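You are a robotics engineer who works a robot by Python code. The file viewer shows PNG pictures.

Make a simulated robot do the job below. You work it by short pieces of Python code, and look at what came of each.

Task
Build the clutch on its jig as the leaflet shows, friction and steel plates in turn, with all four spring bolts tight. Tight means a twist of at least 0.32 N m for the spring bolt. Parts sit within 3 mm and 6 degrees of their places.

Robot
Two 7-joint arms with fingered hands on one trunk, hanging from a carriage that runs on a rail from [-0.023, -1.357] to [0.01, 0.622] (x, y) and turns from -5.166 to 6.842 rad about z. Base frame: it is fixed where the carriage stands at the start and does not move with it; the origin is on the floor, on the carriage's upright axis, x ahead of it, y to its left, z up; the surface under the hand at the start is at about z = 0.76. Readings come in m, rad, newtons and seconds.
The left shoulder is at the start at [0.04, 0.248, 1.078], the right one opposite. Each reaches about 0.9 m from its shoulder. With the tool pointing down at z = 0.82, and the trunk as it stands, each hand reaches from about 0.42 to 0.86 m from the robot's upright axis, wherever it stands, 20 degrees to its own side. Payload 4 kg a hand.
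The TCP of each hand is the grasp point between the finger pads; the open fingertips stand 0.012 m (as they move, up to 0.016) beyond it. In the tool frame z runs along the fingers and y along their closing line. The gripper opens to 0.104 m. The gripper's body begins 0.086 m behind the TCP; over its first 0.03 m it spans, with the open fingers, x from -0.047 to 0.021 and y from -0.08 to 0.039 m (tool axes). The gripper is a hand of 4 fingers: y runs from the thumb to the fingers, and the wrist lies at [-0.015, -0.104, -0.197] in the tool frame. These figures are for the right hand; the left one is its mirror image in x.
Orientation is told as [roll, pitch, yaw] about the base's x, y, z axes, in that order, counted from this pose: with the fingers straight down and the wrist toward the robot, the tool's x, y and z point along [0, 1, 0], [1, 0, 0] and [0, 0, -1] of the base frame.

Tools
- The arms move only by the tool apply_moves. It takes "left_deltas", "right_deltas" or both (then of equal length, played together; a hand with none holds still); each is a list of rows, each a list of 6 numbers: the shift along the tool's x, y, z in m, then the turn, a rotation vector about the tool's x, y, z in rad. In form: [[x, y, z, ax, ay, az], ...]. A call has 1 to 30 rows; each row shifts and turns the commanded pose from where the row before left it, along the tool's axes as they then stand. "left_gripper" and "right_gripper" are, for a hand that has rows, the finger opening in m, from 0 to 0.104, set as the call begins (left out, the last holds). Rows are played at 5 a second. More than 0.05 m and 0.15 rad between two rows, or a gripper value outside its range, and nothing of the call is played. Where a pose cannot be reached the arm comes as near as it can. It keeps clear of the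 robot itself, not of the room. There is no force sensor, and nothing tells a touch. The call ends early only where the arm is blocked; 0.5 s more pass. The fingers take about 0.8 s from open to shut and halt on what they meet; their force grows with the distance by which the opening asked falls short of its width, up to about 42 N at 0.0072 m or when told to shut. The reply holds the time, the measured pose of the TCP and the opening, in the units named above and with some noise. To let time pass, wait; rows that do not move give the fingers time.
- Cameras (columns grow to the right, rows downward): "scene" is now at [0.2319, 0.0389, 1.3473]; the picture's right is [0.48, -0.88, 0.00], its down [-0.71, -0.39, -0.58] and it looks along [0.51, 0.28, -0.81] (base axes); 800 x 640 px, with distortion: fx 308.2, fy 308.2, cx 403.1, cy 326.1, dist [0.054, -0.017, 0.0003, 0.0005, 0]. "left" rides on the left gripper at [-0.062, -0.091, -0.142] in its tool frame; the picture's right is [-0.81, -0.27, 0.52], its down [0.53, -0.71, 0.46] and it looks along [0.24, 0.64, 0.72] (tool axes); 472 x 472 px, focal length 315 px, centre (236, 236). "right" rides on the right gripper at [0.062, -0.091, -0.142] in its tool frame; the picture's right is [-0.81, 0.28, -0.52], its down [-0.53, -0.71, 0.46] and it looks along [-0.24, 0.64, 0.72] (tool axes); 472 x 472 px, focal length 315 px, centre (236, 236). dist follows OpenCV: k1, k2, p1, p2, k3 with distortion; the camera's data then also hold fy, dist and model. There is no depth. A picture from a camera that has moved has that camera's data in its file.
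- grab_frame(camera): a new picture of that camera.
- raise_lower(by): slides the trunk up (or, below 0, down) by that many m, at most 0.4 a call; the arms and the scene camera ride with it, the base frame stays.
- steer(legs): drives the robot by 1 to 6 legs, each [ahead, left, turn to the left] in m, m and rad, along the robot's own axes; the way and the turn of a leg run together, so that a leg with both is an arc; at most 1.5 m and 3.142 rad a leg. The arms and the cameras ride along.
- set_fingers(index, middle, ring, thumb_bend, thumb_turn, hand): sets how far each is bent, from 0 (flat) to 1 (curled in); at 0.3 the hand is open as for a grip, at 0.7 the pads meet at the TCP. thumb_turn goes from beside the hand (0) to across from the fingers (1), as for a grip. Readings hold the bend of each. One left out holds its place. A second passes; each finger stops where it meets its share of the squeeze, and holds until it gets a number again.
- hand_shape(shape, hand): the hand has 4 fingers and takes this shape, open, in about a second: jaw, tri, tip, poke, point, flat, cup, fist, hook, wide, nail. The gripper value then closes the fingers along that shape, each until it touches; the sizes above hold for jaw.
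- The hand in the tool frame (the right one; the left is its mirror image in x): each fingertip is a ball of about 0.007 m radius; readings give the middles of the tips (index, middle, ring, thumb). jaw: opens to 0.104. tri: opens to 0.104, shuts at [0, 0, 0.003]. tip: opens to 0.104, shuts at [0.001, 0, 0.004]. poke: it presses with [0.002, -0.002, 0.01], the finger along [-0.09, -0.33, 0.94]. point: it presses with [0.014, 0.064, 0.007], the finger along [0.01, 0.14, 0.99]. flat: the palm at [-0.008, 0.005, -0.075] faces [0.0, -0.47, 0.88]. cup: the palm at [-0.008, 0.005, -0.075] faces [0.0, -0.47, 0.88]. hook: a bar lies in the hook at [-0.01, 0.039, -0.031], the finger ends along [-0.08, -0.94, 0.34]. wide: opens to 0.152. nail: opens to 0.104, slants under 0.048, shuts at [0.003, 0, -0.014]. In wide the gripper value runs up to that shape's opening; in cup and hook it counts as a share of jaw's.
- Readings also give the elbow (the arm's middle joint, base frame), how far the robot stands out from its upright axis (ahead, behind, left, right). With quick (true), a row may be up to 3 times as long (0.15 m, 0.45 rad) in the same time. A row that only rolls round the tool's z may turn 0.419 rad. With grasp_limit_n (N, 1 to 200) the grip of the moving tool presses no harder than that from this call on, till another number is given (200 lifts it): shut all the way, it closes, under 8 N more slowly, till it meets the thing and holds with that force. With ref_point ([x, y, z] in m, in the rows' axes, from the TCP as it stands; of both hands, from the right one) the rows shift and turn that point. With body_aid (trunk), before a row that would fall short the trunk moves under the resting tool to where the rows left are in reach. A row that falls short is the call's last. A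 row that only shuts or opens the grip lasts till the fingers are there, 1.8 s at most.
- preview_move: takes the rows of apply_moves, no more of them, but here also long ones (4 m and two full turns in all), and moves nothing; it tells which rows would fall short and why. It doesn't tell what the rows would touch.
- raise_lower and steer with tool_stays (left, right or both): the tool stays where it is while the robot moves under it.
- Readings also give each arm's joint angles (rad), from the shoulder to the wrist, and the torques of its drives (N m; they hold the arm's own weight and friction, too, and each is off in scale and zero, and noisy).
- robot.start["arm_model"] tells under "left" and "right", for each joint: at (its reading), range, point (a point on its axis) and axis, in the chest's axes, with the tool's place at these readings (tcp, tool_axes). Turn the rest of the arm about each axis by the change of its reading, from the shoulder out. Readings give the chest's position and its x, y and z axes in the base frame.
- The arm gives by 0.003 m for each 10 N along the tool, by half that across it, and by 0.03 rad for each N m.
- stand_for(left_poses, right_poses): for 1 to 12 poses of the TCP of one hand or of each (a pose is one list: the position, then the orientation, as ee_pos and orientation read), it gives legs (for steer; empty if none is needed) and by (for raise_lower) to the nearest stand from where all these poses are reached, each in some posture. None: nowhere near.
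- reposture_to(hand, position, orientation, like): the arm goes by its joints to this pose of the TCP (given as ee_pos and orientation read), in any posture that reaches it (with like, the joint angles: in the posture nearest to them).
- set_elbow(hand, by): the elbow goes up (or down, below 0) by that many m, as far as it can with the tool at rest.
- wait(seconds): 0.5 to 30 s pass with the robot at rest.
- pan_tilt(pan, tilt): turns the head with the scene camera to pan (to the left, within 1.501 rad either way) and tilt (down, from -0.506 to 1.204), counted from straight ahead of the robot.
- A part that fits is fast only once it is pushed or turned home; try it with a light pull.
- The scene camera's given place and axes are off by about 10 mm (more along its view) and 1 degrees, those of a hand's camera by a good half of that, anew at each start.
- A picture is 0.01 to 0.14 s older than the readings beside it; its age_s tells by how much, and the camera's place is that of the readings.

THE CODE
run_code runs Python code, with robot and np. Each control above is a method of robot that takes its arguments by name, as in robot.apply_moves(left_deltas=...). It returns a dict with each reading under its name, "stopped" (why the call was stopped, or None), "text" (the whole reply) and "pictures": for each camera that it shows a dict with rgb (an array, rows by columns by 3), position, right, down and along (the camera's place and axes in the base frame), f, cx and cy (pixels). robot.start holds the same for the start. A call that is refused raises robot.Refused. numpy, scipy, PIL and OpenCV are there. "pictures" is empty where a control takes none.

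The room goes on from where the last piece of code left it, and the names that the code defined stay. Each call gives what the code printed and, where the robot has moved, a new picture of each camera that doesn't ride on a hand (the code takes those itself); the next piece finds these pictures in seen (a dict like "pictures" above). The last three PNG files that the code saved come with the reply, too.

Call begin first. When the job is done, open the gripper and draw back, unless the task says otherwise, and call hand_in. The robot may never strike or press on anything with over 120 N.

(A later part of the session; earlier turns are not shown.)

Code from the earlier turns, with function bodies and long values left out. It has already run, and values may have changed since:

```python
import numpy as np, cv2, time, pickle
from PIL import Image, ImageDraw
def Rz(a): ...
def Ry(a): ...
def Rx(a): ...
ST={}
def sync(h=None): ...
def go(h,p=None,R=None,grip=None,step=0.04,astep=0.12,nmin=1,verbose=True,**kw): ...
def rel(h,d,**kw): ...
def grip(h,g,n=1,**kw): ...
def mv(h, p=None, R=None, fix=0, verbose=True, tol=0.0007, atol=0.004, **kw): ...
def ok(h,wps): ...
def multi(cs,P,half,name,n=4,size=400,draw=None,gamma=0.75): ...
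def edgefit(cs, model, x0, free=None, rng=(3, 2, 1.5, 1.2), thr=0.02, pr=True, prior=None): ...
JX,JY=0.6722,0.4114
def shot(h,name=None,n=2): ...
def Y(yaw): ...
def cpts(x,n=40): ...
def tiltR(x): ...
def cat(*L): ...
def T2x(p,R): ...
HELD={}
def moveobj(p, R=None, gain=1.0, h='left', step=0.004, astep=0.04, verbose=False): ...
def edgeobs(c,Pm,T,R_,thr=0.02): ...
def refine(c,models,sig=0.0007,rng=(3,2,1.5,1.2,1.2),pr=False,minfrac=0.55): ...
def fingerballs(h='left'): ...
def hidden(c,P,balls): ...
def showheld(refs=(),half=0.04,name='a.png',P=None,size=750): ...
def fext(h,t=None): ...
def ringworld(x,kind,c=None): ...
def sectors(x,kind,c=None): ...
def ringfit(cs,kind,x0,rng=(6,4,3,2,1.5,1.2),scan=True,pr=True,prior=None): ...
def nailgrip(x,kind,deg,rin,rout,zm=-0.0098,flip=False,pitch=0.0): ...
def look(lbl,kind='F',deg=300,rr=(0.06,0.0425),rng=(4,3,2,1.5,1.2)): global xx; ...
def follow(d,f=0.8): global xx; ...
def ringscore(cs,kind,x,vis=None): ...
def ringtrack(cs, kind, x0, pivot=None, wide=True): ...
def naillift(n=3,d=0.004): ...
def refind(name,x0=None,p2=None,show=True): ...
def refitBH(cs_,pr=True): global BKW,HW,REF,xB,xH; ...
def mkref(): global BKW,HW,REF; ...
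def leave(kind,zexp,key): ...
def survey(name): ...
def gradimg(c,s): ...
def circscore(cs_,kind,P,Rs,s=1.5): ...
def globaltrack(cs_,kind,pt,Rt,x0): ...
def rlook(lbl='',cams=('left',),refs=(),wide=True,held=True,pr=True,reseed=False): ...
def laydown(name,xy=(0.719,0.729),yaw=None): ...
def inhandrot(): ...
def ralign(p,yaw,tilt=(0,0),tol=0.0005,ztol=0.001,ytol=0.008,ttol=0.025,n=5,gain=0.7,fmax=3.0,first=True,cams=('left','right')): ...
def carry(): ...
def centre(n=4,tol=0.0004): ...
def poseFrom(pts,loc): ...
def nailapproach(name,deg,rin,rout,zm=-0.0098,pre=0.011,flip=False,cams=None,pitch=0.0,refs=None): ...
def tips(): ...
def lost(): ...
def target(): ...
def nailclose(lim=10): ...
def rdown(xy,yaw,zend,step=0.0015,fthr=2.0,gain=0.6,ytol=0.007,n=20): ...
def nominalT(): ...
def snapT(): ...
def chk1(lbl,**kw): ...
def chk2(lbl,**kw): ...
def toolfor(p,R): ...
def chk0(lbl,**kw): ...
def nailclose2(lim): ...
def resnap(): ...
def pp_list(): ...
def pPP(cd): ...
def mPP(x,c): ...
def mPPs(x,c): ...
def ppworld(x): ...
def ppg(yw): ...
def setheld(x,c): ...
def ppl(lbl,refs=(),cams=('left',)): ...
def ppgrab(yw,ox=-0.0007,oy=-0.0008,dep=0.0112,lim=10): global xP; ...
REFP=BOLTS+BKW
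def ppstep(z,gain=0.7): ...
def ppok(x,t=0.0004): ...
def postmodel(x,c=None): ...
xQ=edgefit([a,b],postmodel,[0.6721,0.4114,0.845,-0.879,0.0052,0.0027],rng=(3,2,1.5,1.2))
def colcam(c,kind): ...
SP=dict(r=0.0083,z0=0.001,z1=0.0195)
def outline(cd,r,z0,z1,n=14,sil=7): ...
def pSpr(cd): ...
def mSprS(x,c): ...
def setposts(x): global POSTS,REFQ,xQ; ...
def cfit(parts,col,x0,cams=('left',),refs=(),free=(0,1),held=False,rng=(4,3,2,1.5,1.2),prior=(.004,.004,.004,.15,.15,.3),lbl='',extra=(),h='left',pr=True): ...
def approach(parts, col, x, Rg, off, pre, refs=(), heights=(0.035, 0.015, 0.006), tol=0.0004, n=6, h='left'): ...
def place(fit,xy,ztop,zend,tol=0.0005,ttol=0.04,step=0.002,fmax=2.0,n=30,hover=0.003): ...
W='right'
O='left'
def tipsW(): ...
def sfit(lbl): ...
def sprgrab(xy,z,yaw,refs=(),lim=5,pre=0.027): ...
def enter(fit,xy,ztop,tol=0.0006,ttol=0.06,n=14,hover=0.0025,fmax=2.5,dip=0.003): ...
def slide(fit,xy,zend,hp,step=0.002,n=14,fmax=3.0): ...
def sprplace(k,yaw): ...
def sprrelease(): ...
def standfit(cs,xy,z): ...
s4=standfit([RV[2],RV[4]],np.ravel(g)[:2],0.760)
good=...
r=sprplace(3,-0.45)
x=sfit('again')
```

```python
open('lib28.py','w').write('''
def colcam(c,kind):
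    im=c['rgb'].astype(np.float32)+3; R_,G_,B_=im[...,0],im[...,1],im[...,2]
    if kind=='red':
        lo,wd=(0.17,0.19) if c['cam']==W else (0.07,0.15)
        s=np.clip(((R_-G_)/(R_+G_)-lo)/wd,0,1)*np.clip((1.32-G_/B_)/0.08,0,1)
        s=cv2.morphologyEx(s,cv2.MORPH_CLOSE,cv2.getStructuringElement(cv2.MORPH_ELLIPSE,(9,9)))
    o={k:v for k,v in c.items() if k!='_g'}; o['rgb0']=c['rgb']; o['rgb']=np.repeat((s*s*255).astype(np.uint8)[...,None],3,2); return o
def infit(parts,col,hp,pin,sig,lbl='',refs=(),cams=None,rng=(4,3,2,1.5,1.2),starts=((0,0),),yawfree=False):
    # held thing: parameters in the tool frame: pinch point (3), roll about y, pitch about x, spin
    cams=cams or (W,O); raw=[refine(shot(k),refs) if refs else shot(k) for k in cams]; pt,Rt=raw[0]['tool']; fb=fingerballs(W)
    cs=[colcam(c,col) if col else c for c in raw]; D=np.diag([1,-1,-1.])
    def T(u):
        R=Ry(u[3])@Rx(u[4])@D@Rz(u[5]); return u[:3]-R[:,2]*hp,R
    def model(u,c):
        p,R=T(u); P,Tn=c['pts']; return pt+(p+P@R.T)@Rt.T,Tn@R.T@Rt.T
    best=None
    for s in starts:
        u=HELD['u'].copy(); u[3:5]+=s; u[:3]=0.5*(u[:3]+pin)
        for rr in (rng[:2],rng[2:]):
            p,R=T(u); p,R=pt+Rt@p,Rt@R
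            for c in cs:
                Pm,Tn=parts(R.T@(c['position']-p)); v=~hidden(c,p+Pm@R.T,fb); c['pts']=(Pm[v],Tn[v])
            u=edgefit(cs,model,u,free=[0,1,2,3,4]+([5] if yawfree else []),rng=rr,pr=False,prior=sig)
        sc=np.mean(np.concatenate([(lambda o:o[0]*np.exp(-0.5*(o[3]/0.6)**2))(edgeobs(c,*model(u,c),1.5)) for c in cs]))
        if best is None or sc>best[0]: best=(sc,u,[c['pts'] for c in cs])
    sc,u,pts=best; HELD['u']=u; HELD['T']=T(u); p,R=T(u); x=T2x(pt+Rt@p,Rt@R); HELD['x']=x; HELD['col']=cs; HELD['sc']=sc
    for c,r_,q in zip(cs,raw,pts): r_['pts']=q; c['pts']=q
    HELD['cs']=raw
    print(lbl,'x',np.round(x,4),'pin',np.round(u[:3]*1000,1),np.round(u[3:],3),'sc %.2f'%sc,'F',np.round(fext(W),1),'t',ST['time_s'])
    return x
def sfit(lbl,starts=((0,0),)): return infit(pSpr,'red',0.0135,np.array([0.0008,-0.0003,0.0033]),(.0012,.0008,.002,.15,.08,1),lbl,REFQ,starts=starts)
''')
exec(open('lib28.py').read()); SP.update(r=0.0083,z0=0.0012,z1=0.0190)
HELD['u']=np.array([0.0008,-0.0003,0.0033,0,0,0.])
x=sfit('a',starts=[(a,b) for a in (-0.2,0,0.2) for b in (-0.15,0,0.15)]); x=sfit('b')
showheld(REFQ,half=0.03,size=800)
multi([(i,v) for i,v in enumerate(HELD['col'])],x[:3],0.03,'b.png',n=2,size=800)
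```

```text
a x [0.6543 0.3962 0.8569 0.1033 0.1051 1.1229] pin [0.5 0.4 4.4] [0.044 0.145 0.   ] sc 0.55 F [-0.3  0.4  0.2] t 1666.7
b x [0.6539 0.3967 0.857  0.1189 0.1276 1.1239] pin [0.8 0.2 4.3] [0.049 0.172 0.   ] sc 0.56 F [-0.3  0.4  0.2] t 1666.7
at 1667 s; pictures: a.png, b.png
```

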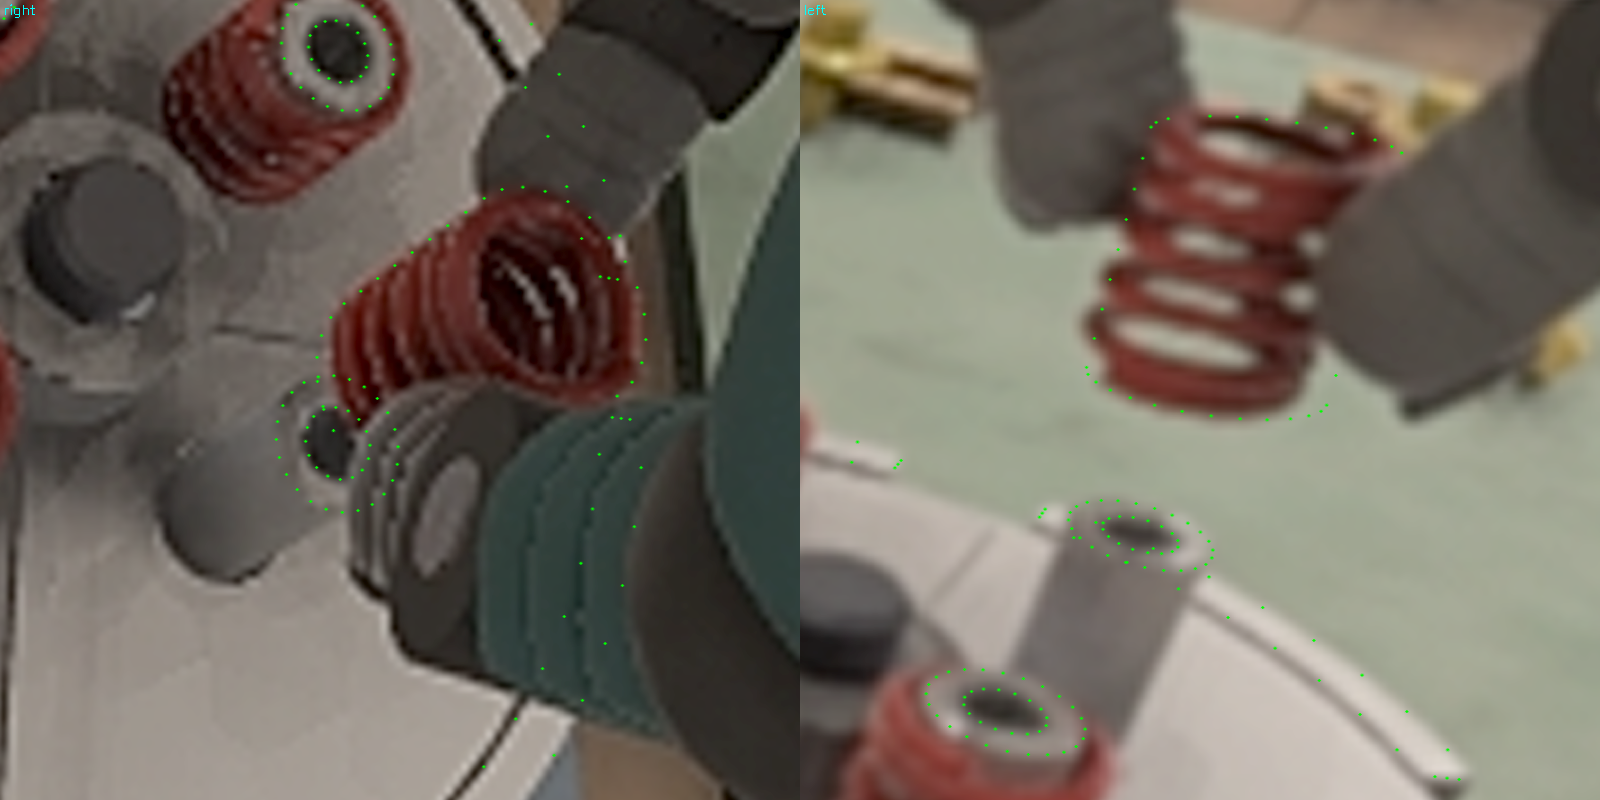

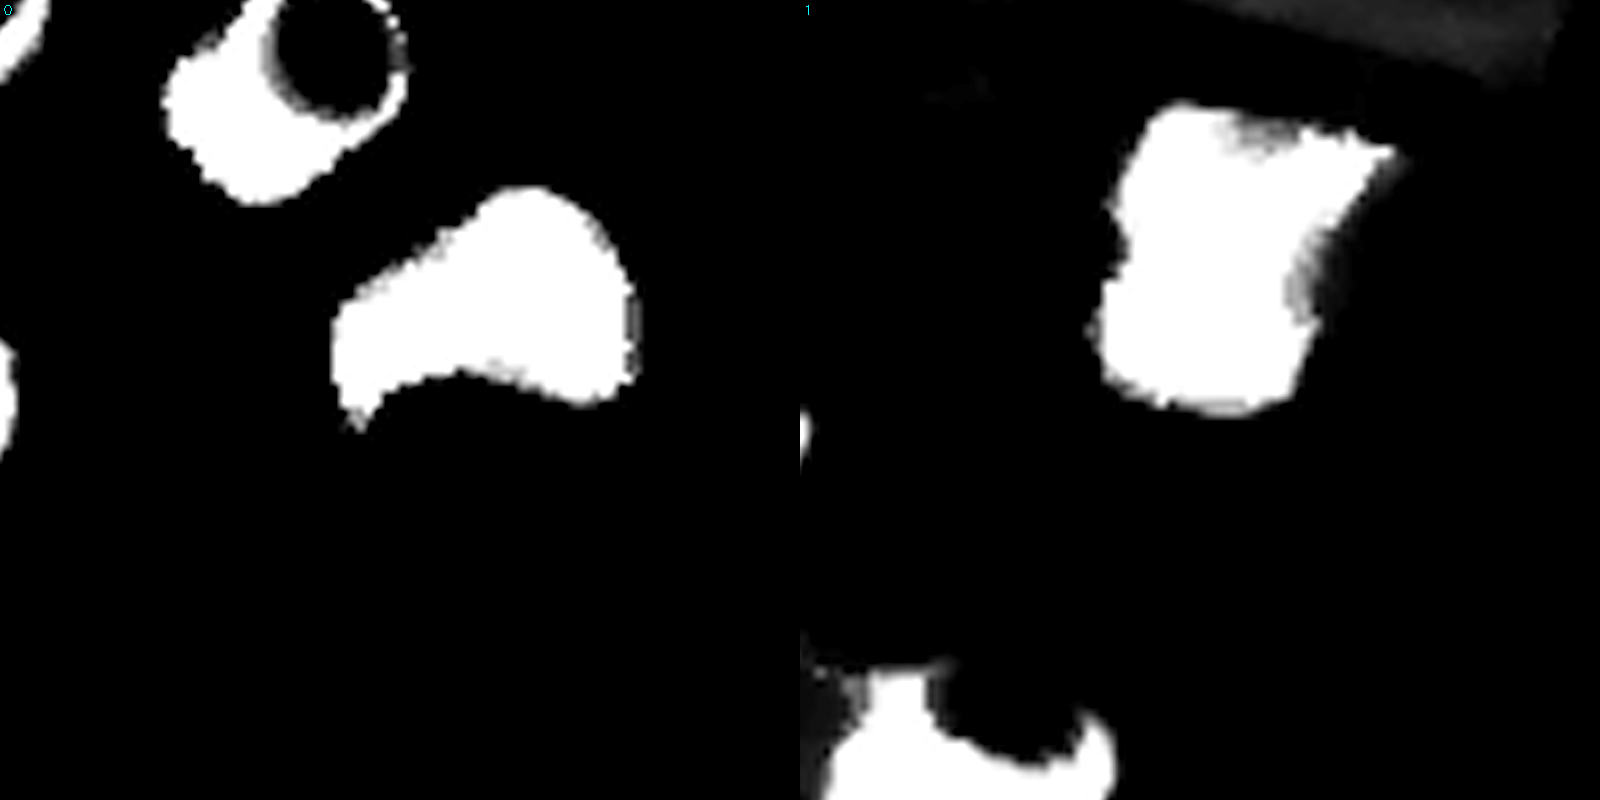

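```python
SP.update(r=0.0078,z0=0.0012,z1=0.0190)
HELD['u']=np.array([0.0008,-0.0003,0.0033,0,0,0.])
x=sfit('a',starts=[(a,b) for a in (-0.2,0,0.2) for b in (-0.15,0,0.15)]); x=sfit('b')
showheld(REFQ,half=0.03,size=800)
```

```text
a x [0.6547 0.3962 0.857  0.0913 0.097  1.1221] pin [0.8 0.6 4.3] [0.037 0.133 0.   ] sc 0.65 F [-0.3  0.4  0.2] t 1666.7
b x [0.6548 0.3963 0.857  0.1047 0.0912 1.1231] pin [0.8 0.6 4.3] [0.051 0.133 0.   ] sc 0.61 F [-0.3  0.4  0.2] t 1666.7
at 1667 s; pictures: a.png
```

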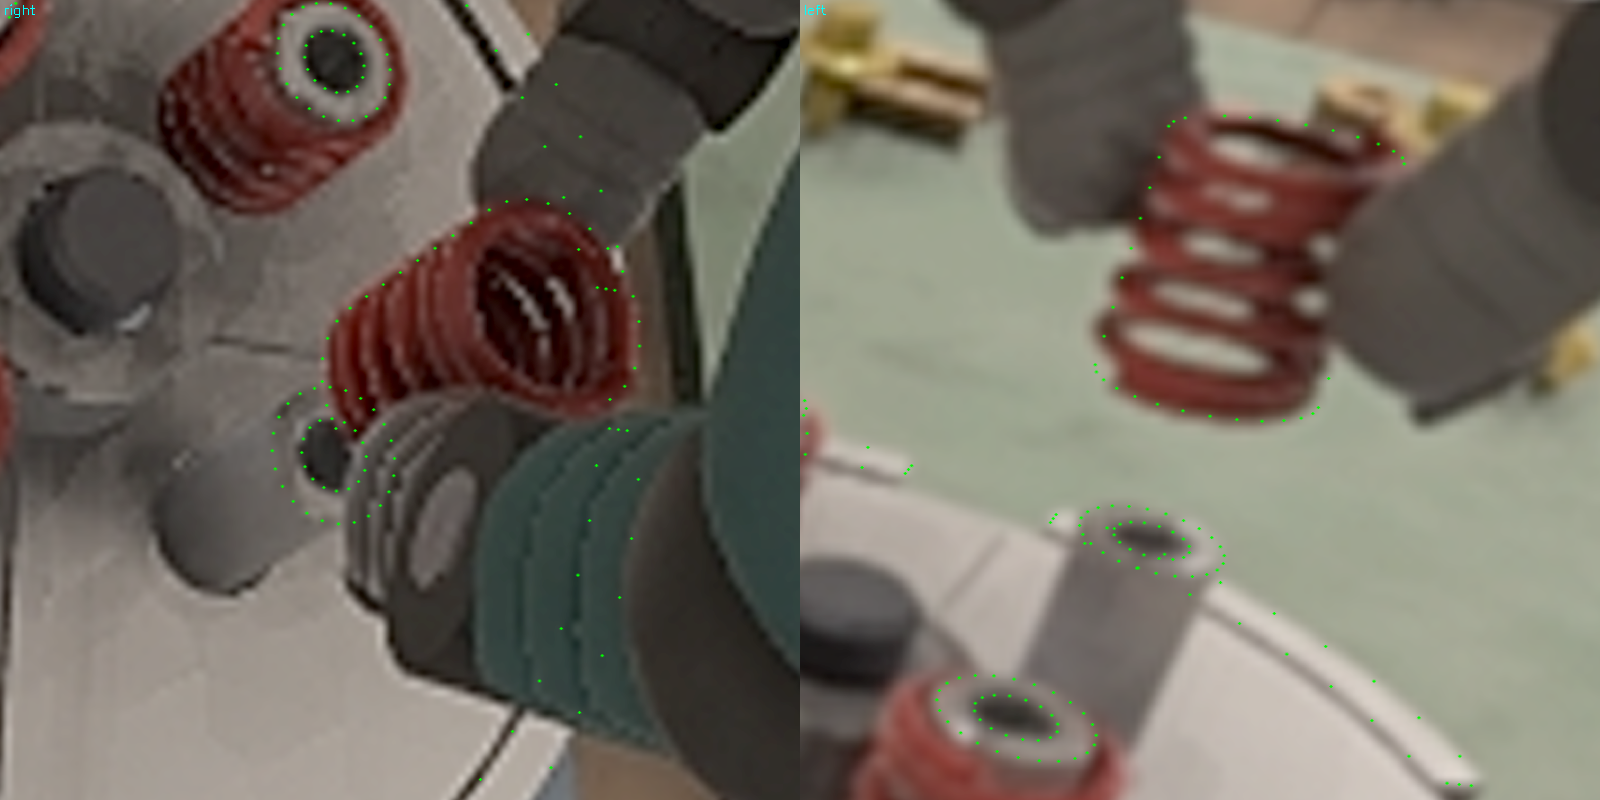

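```python
x=HELD['x']; y=x.copy(); y[3:5]*=0.3
moveobj([*POSTS[3][:2],0.853],tiltR(y),h=W); x=sfit('lv')
r=enter(sfit,POSTS[3][:2],0.845,ttol=9,n=8); print(r)
if r=='in': r=slide(sfit,POSTS[3][:2],0.833,0.0135,step=0.003,n=8); print(r)
showheld(REFQ,half=0.03,size=800)
```

```text
lv x [0.6533 0.3968 0.8527 0.0512 0.0608 1.1235] pin [0.5 0.9 4.5] [0.059 0.167 0.   ] sc 0.63 F [ 0.5  0.5 -0.5] t 1667.6
en x [ 0.6551  0.3943  0.8465 -0.0362 -0.0034  1.119 ] pin [0.5 1.4 5.2] [0.008 0.071 0.   ] sc 0.62 F [-0.4  0.1  0.2] t 1668.4
en x [ 0.6551  0.3948  0.8462 -0.0631 -0.0206  1.1181] pin [0.5 1.4 5.5] [-0.009  0.043  0.   ] sc 0.60 F [-0.   0.4 -0.1] t 1668.9
en x [ 0.6536  0.396   0.8483 -0.0498 -0.0086  1.1187] pin [0.6 1.2 5.2] [-0.002  0.059  0.   ] sc 0.63 F [ 0.7  0.1 -0.5] t 1669.4
en x [ 0.6538  0.395   0.8432 -0.0304 -0.0034  1.1197] pin [0.4 1.5 5.4] [0.012 0.073 0.   ] sc 0.63 F [-0.4  0.1  0.1] t 1670.4
in
sl x [ 0.6541  0.3958  0.8393 -0.0455 -0.0008  1.1187] pin [0.5 1.3 5.1] [-0.003  0.068  0.   ] sc 0.60 F [ 0.1  0.2 -0.2] t 1671.1
sl x [ 0.6535  0.3957  0.8368 -0.0388 -0.0153  1.12  ] pin [0.8 1.  4.5] [0.01  0.058 0.   ] sc 0.62 F [ 0.  -0.1  0. ] t 1672.0
sl x [ 0.654   0.3952  0.8338 -0.0905 -0.0632  1.1196] pin [1.4 0.3 3.9] [-0.015 -0.008  0.   ] sc 0.54 F [ 0.6  0.2 -0.1] t 1672.8
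down
at 1673 s; pictures: scene, a.png
```

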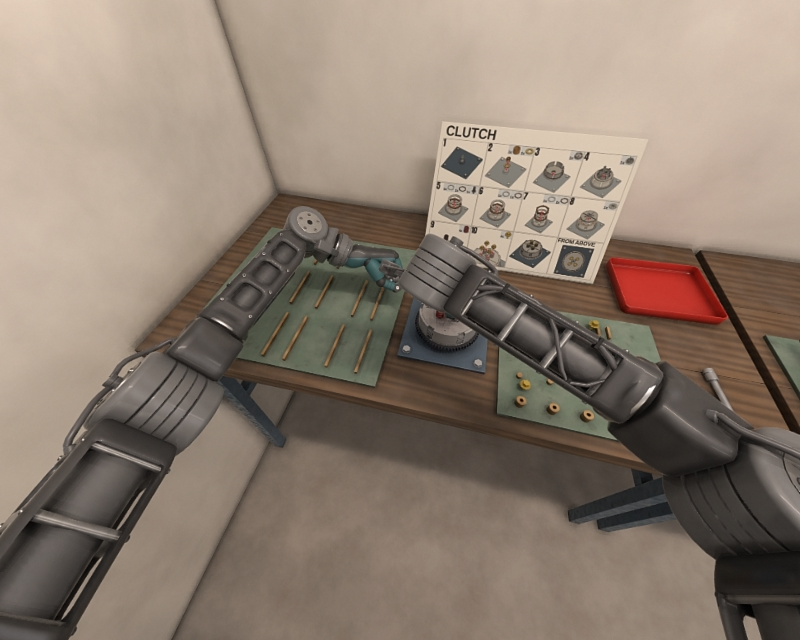

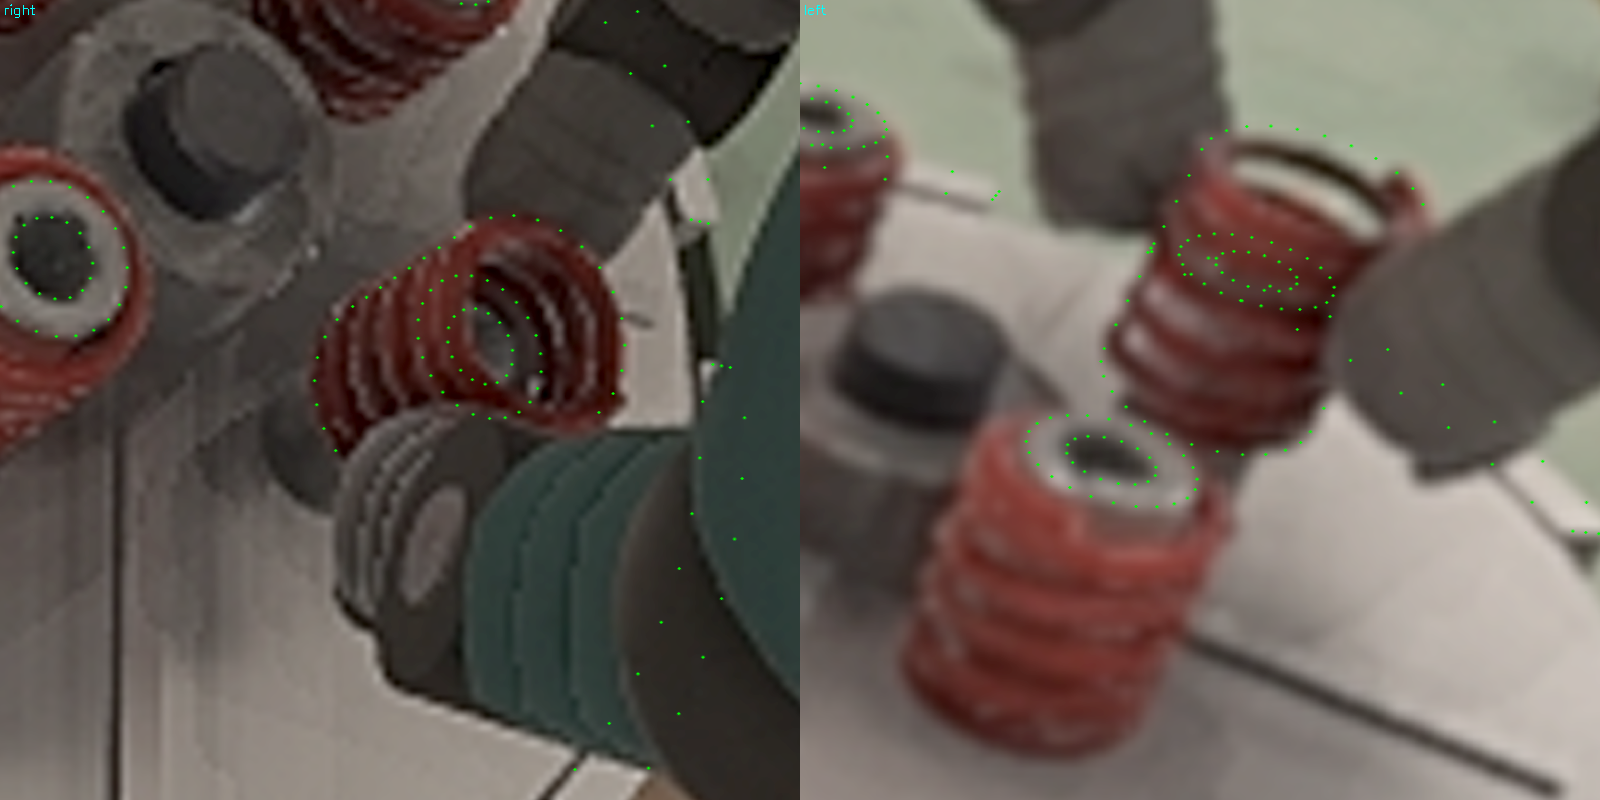

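```python
sprrelease()
BA=np.array([0.5643,0.2561]); vs=[]
mv(W,[0.58,0.30,0.89],Y(0.0),verbose=False)
for p,R in (([0.565,0.225,0.835],Y(0.0)),([0.57,0.235,0.825],Y(0.9)),([0.575,0.235,0.825],Y(-0.6))):
    if ok(W,[(p,R)]): mv(W,p,R,verbose=False); vs.append(shot(W))
vs.append(shot(O))
multi([(i,v) for i,v in enumerate(vs)],[*BA,0.78],0.018,'a.png',n=4,size=490)
```

```text
fit [ 0.6721  0.4114  0.845  -0.8539  0.0054  0.0029] n 297 med 0.28
at 1684 s; pictures: scene, b.png, a.png
```

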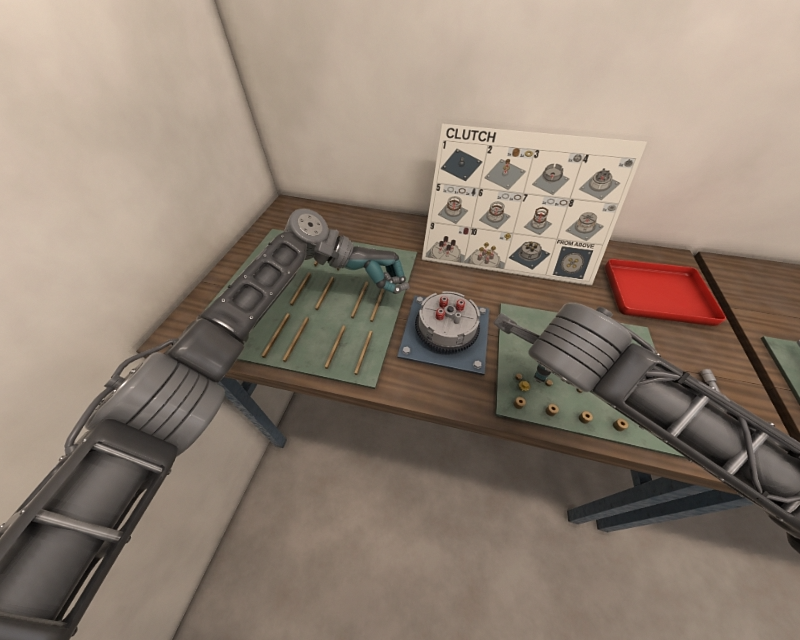

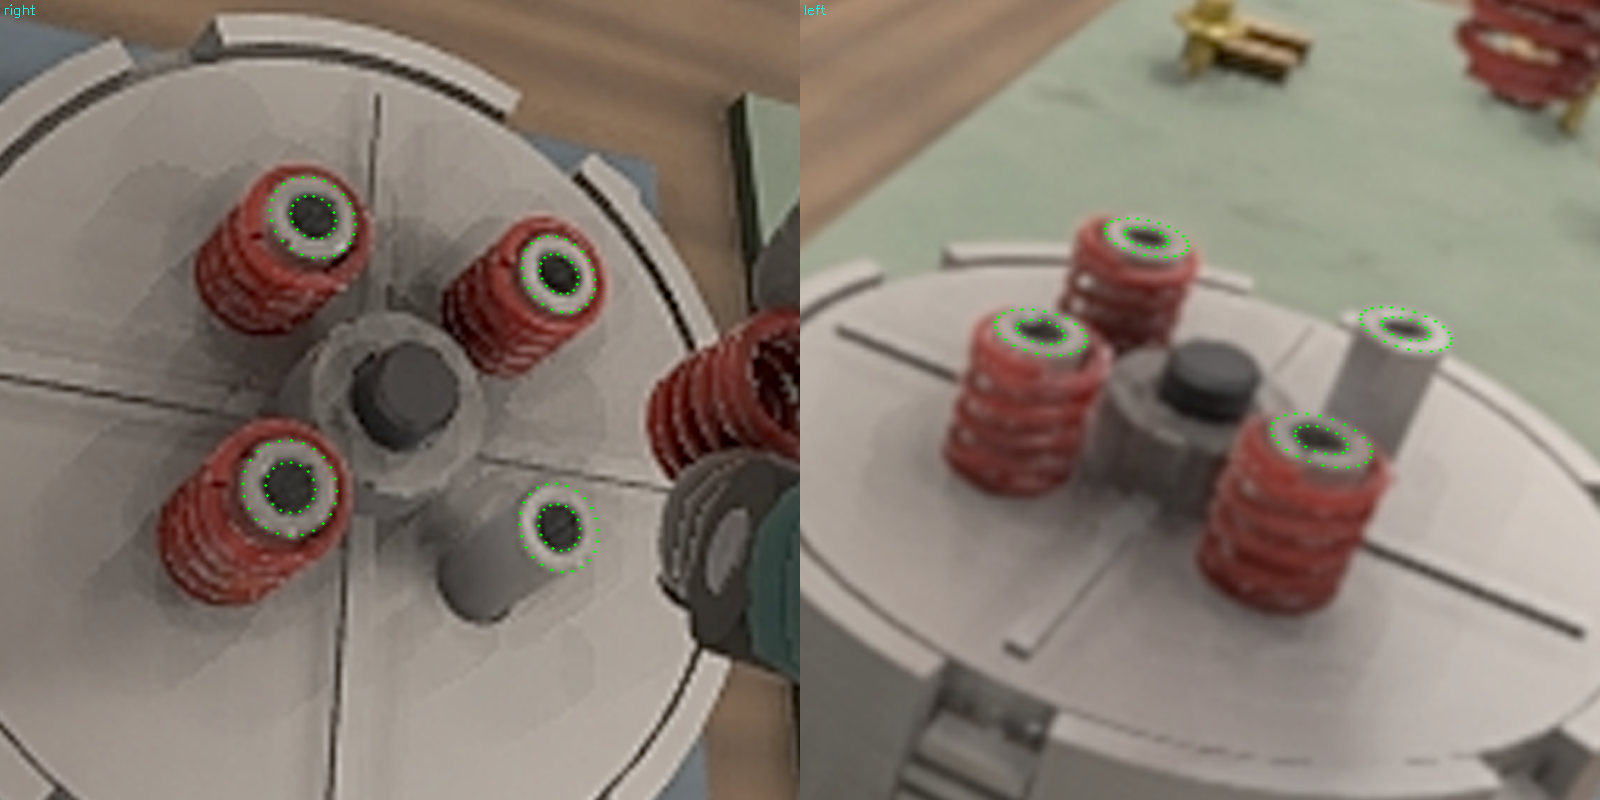

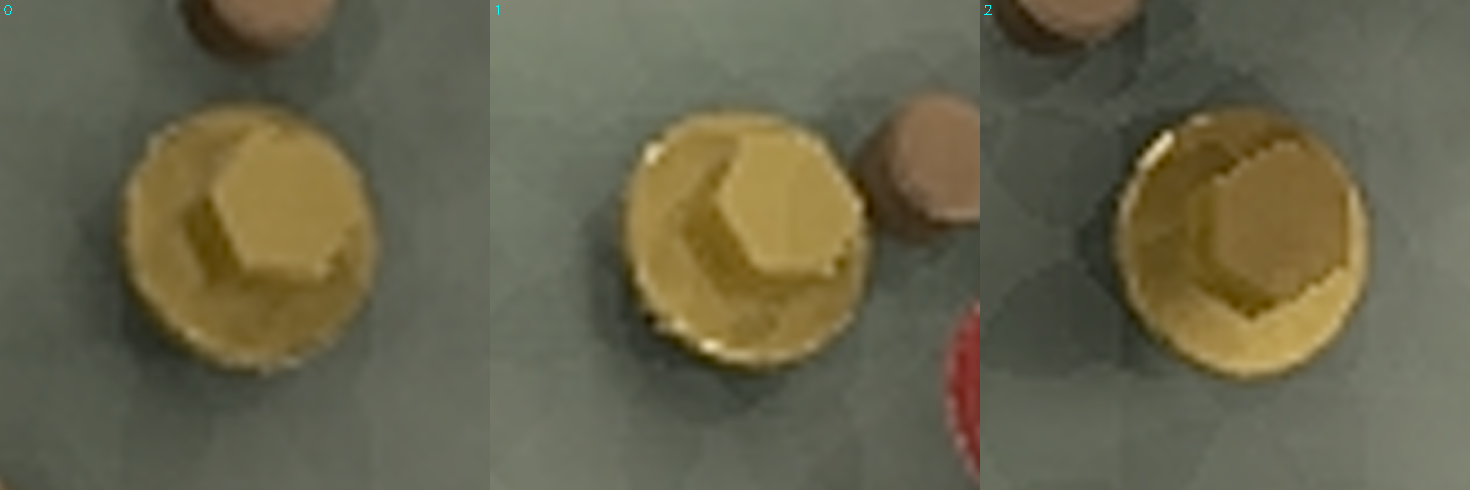

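```python
print(ST['right_finger_gap'],tipsW())
ims=[cv2.resize(v['rgb'],None,fx=1.3,fy=1.3,interpolation=cv2.INTER_CUBIC) for v in vs[:3]]
Image.fromarray(np.hstack(ims)).save('a.png')
```

```text
0.022 [  0.9  15.1   2.8  -0.3 -14.8   1.8]
at 1684 s; pictures: a.png
```

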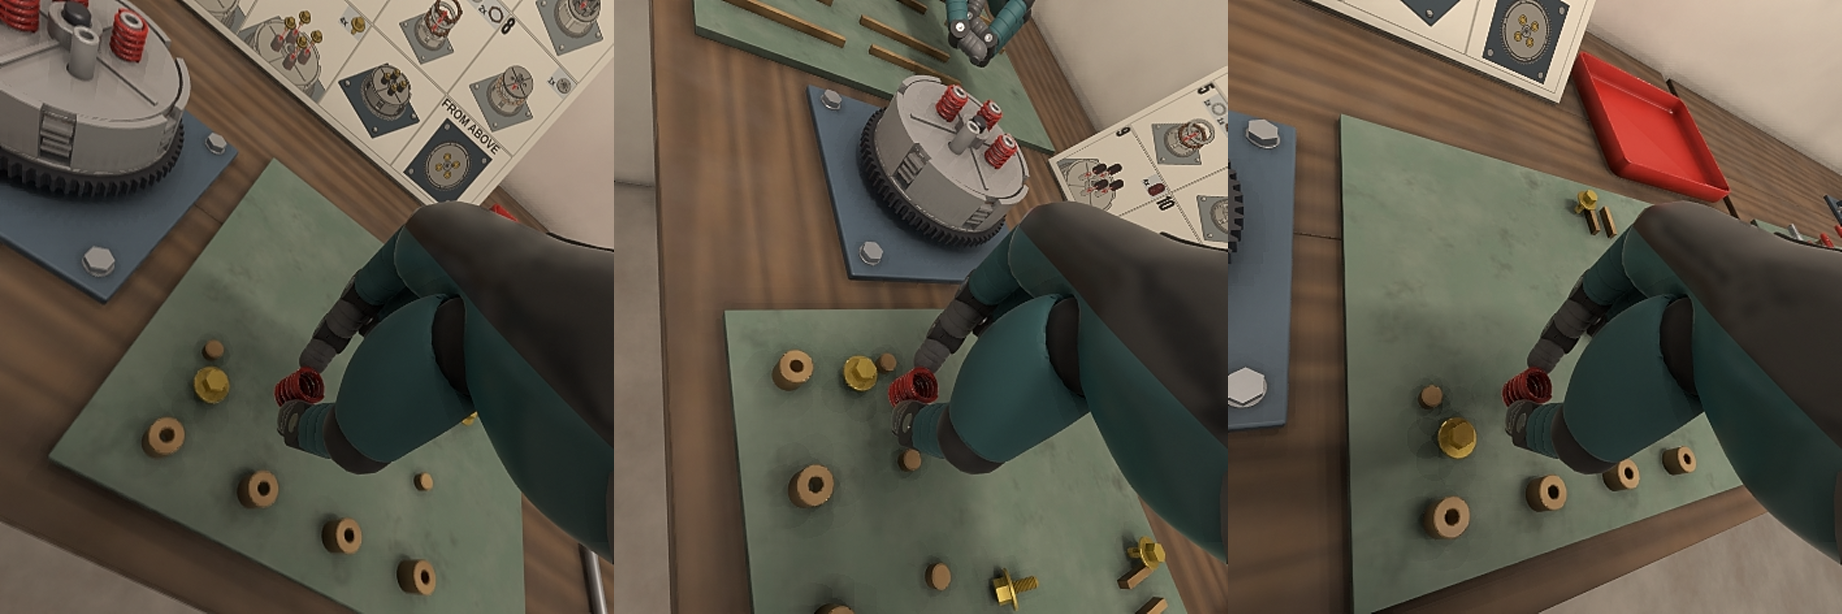

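```python
grip(W,0.0,n=2,verbose=False,grasp_limit_n=5); print(ST['right_finger_gap'],tipsW()); sync(W)
rel(W,[0,0,0.06],step=0.02,verbose=False)
Rn=Y(-0.45)
go(W,np.array([*POSTS[3][:2],0.858])-Rn@HELD['T'][0],Rn,step=0.02,astep=0.06,verbose=False)
x=sfit('a',starts=[(a,b) for a in (-0.15,0,0.15) for b in (-0.1,0,0.1)]); x=sfit('b')
if HELD['sc']>0.5 and np.hypot(x[3],x[4])<0.13:
    r=enter(sfit,POSTS[3][:2],0.845,ttol=9,n=8); print(r)
    if r=='in': r=slide(sfit,POSTS[3][:2],0.832,0.0135,step=0.003,n=8); print(r)
showheld(REFQ,half=0.03,size=800)
```

```text
0.0145 [  0.   14.6   3.8   0.5 -13.9   3. ]
a x [ 0.6563  0.3968  0.8536 -0.0474  0.0221  1.1152] pin [0.7 0.3 5.9] [-0.05   0.001  0.   ] sc 0.54 F [-1.3  1.2 -2. ] t 1689.2
b x [ 0.6562  0.3969  0.8534 -0.0247  0.0429  1.1146] pin [0.5 0.6 6. ] [-0.039  0.03   0.   ] sc 0.55 F [-1.3  1.2 -2. ] t 1689.2
en x [0.6539 0.3963 0.8499 0.1301 0.1312 1.1198] pin [-0.3  1.9  7.2] [0.061 0.177 0.   ] sc 0.60 F [-0.7  0.1  0.4] t 1690.0
en x [0.6536 0.3941 0.846  0.051  0.0861 1.1148] pin [-0.2  1.9  7.8] [0.01  0.102 0.   ] sc 0.53 F [ 0.2  0.2 -0.2] t 1690.7
en x [0.6546 0.3955 0.8468 0.0212 0.0658 1.1148] pin [-0.2  1.9  7.8] [-0.007  0.07   0.   ] sc 0.53 F [ 0.2  0.1 -0.2] t 1691.2
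en x [0.6534 0.3957 0.8424 0.0568 0.075  1.1159] pin [-0.1  1.9  7.5] [0.02  0.094 0.   ] sc 0.56 F [-0.5 -0.   0.6] t 1691.9
in
sl x [ 0.6534  0.3957  0.8392 -0.0157  0.0679  1.1139] pin [-0.2  1.8  7.4] [-0.042  0.056  0.   ] sc 0.58 F [-0.5 -0.2  0.6] t 1692.8
sl x [ 0.6533  0.3959  0.8375 -0.0522  0.0315  1.1153] pin [0.3 0.9 6.5] [-0.058  0.008  0.   ] sc 0.58 F [-0.5 -0.2  0.3] t 1693.3
sl x [ 0.6538  0.3953  0.8352 -0.0706 -0.0123  1.1155] pin [0.8 0.2 6.2] [-0.055 -0.04   0.   ] sc 0.54 F [-0.4  0.2  0.4] t 1693.9
sl x [ 0.6545  0.3944  0.8299 -0.0976 -0.0295  1.1174] pin [0.5 0.8 8. ] [-0.073 -0.067  0.   ] sc 0.53 F [-0.3 -0.  -0.2] t 1694.6
down
at 1695 s; pictures: scene, a.png
```

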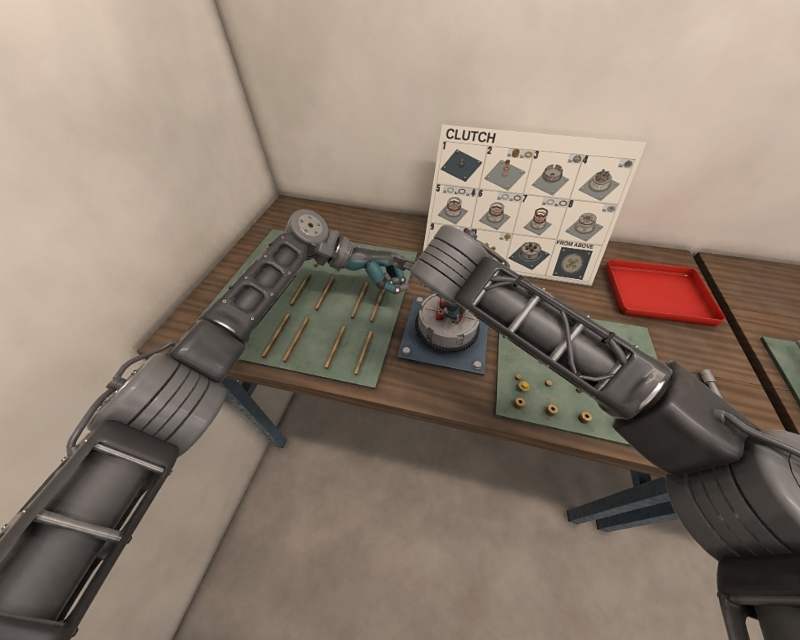

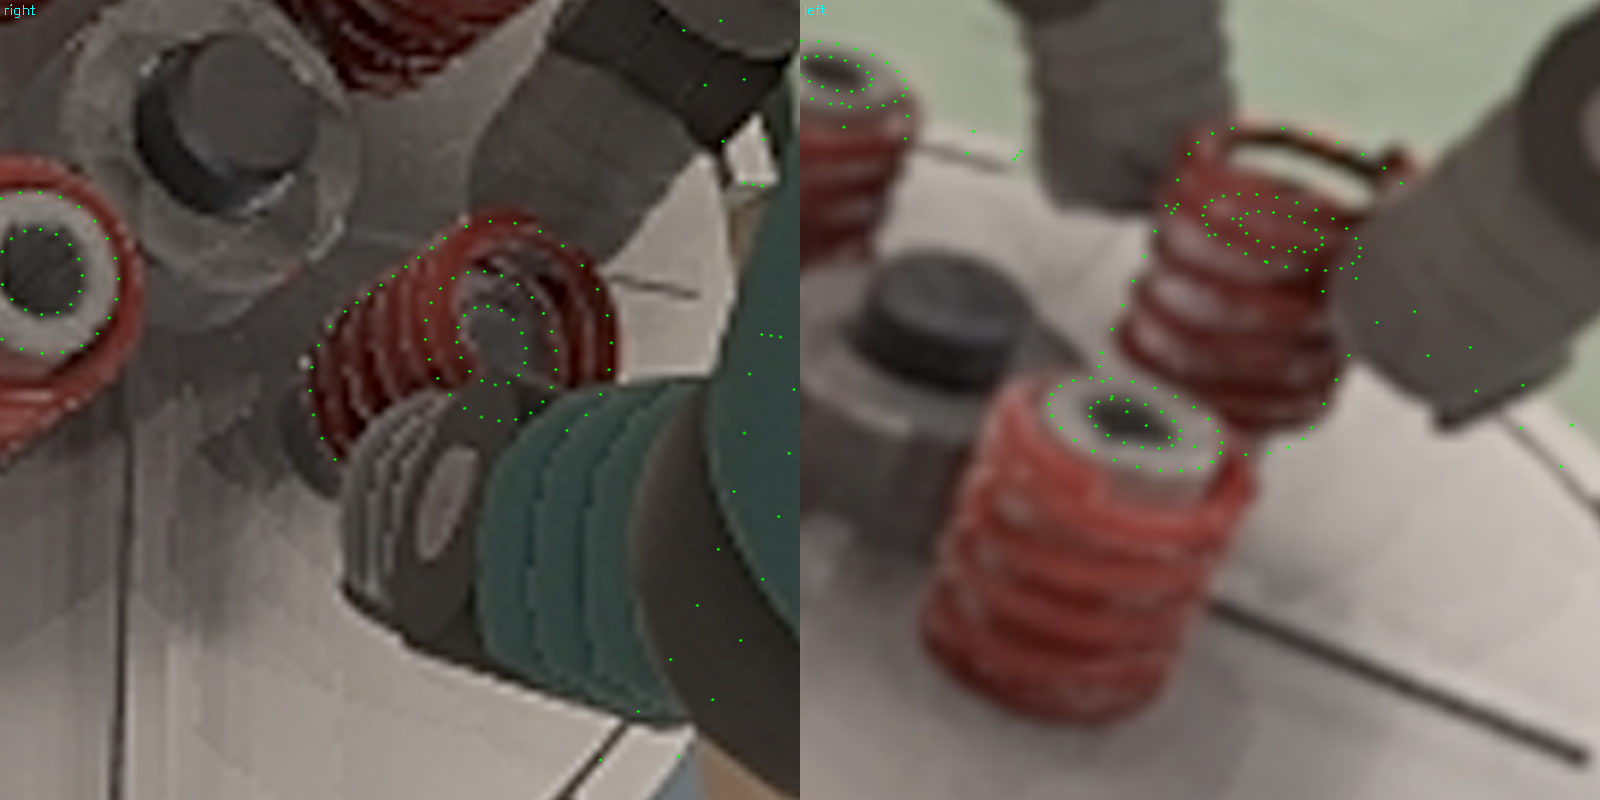

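```python
grip(W,0.028,n=3,verbose=False,grasp_limit_n=4); print(ST['right_finger_gap'],tipsW(),fext(W))
sync(W); rel(W,[0,0,0.008],step=0.004,verbose=False); rel(W,[0,0,0.035],step=0.015,verbose=False)
a,b=[refine(shot(k),REFP) for k in(W,O)]
x=edgefit([a,b],postmodel,xQ,rng=(2,1.5,1.2),free=[3]); setposts(x)
multi([(W,a),(O,b)],[JX,JY,0.835],0.05,'b.png',n=2,size=800,draw=[postmodel(xQ)[0]])
# bolt geometry from the views taken
def hexpts(z,af,yaw,n=4):
    rc=af/2/np.cos(np.pi/6); V=np.array([[rc*np.cos(yaw+np.pi/6+k*np.pi/3),rc*np.sin(yaw+np.pi/6+k*np.pi/3),z] for k in range(7)]); t=(np.arange(n)+0.5)/n*0.8+0.1
    P=np.vstack([V[k]+(V[k+1]-V[k])*t[:,None] for k in range(6)]); T=np.vstack([np.tile((V[k+1]-V[k])/np.linalg.norm(V[k+1]-V[k]),(n,1)) for k in range(6)]); return P,T
def mBs(x,c):
    P,T=cat(hexpts(x[2],x[3],x[4]),cpts([0,0,x[5],x[6]],36)); return P+[x[0],x[1],0],T
best=None
for yw in np.arange(0,1.05,0.15):
    y=edgefit(vs[:3],mBs,[*BA,0.790,0.010,yw,0.7825,0.0095],rng=(3,2,1.5,1.2),pr=False)
    sc=np.mean(np.concatenate([(lambda o:o[0]*np.exp(-0.5*(o[3]/0.5)**2))(edgeobs(c,*mBs(y,c),1.5)) for c in vs[:3]]))
    if best is None or sc>best[0]: best=(sc,y)
print(best)
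multi([(i,v) for i,v in enumerate(vs[:3])],[*BA,0.78],0.018,'a.png',n=3,size=600,draw=[mBs(best[1],None)[0]])
```

```text
0.0256 [  0.3  22.1   4.4   0.  -22.    3. ] [0.027  0.2075 0.0076]
fit [ 0.6721  0.4114  0.845  -0.8551  0.0054  0.0029] n 304 med 0.29
(np.float64(0.6946931050130611), array([0.564 , 0.256 , 0.7901, 0.0104, 0.3292, 0.7829, 0.0095]))
at 1698 s; pictures: scene, b.png, a.png
```

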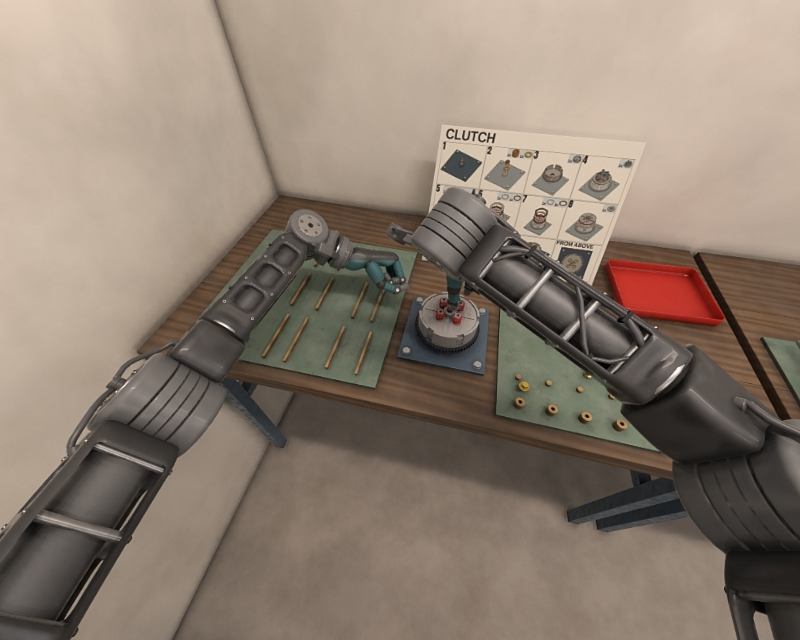

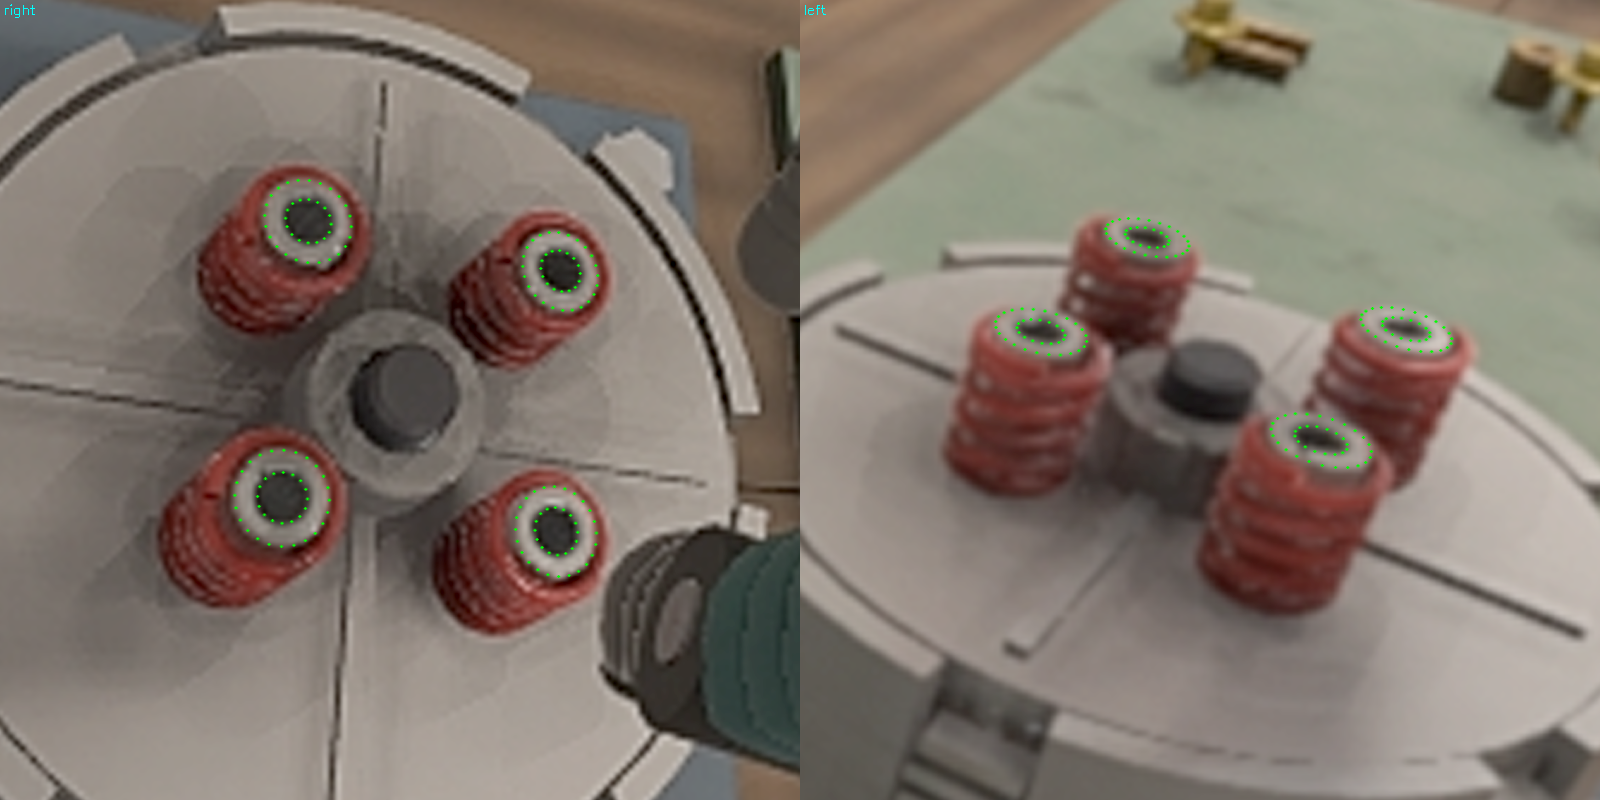

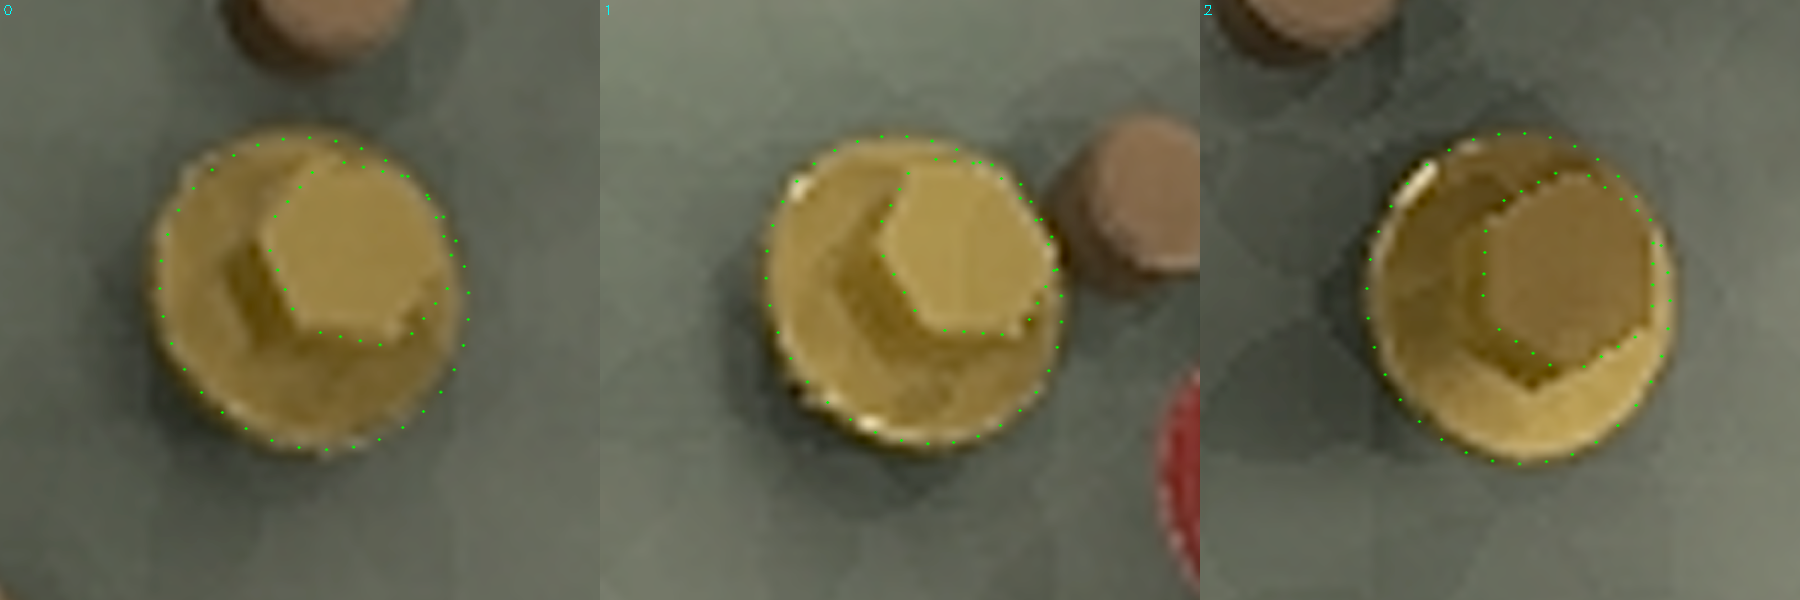

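```python
vA=vs[:3]; xA=best[1].copy()
mv(W,[0.62,0.25,0.89],Y(0.0),verbose=False,grip=0.03)
BD=np.array([0.622,0.129,0.777]); vD=[]
for p,R in (([0.62,0.10,0.815],Y(0.0)),([0.635,0.115,0.81],Y(0.8)),([0.64,0.115,0.81],Y(-0.6)),([0.635,0.14,0.81],Y(1.5))):
    if ok(W,[(p,R)]): mv(W,p,R,verbose=False); vD.append(shot(W))
multi([(i,v) for i,v in enumerate(vD)],BD,0.018,'a.png',n=2,size=800)
```

```text
at 1710 s; pictures: scene, a.png
```

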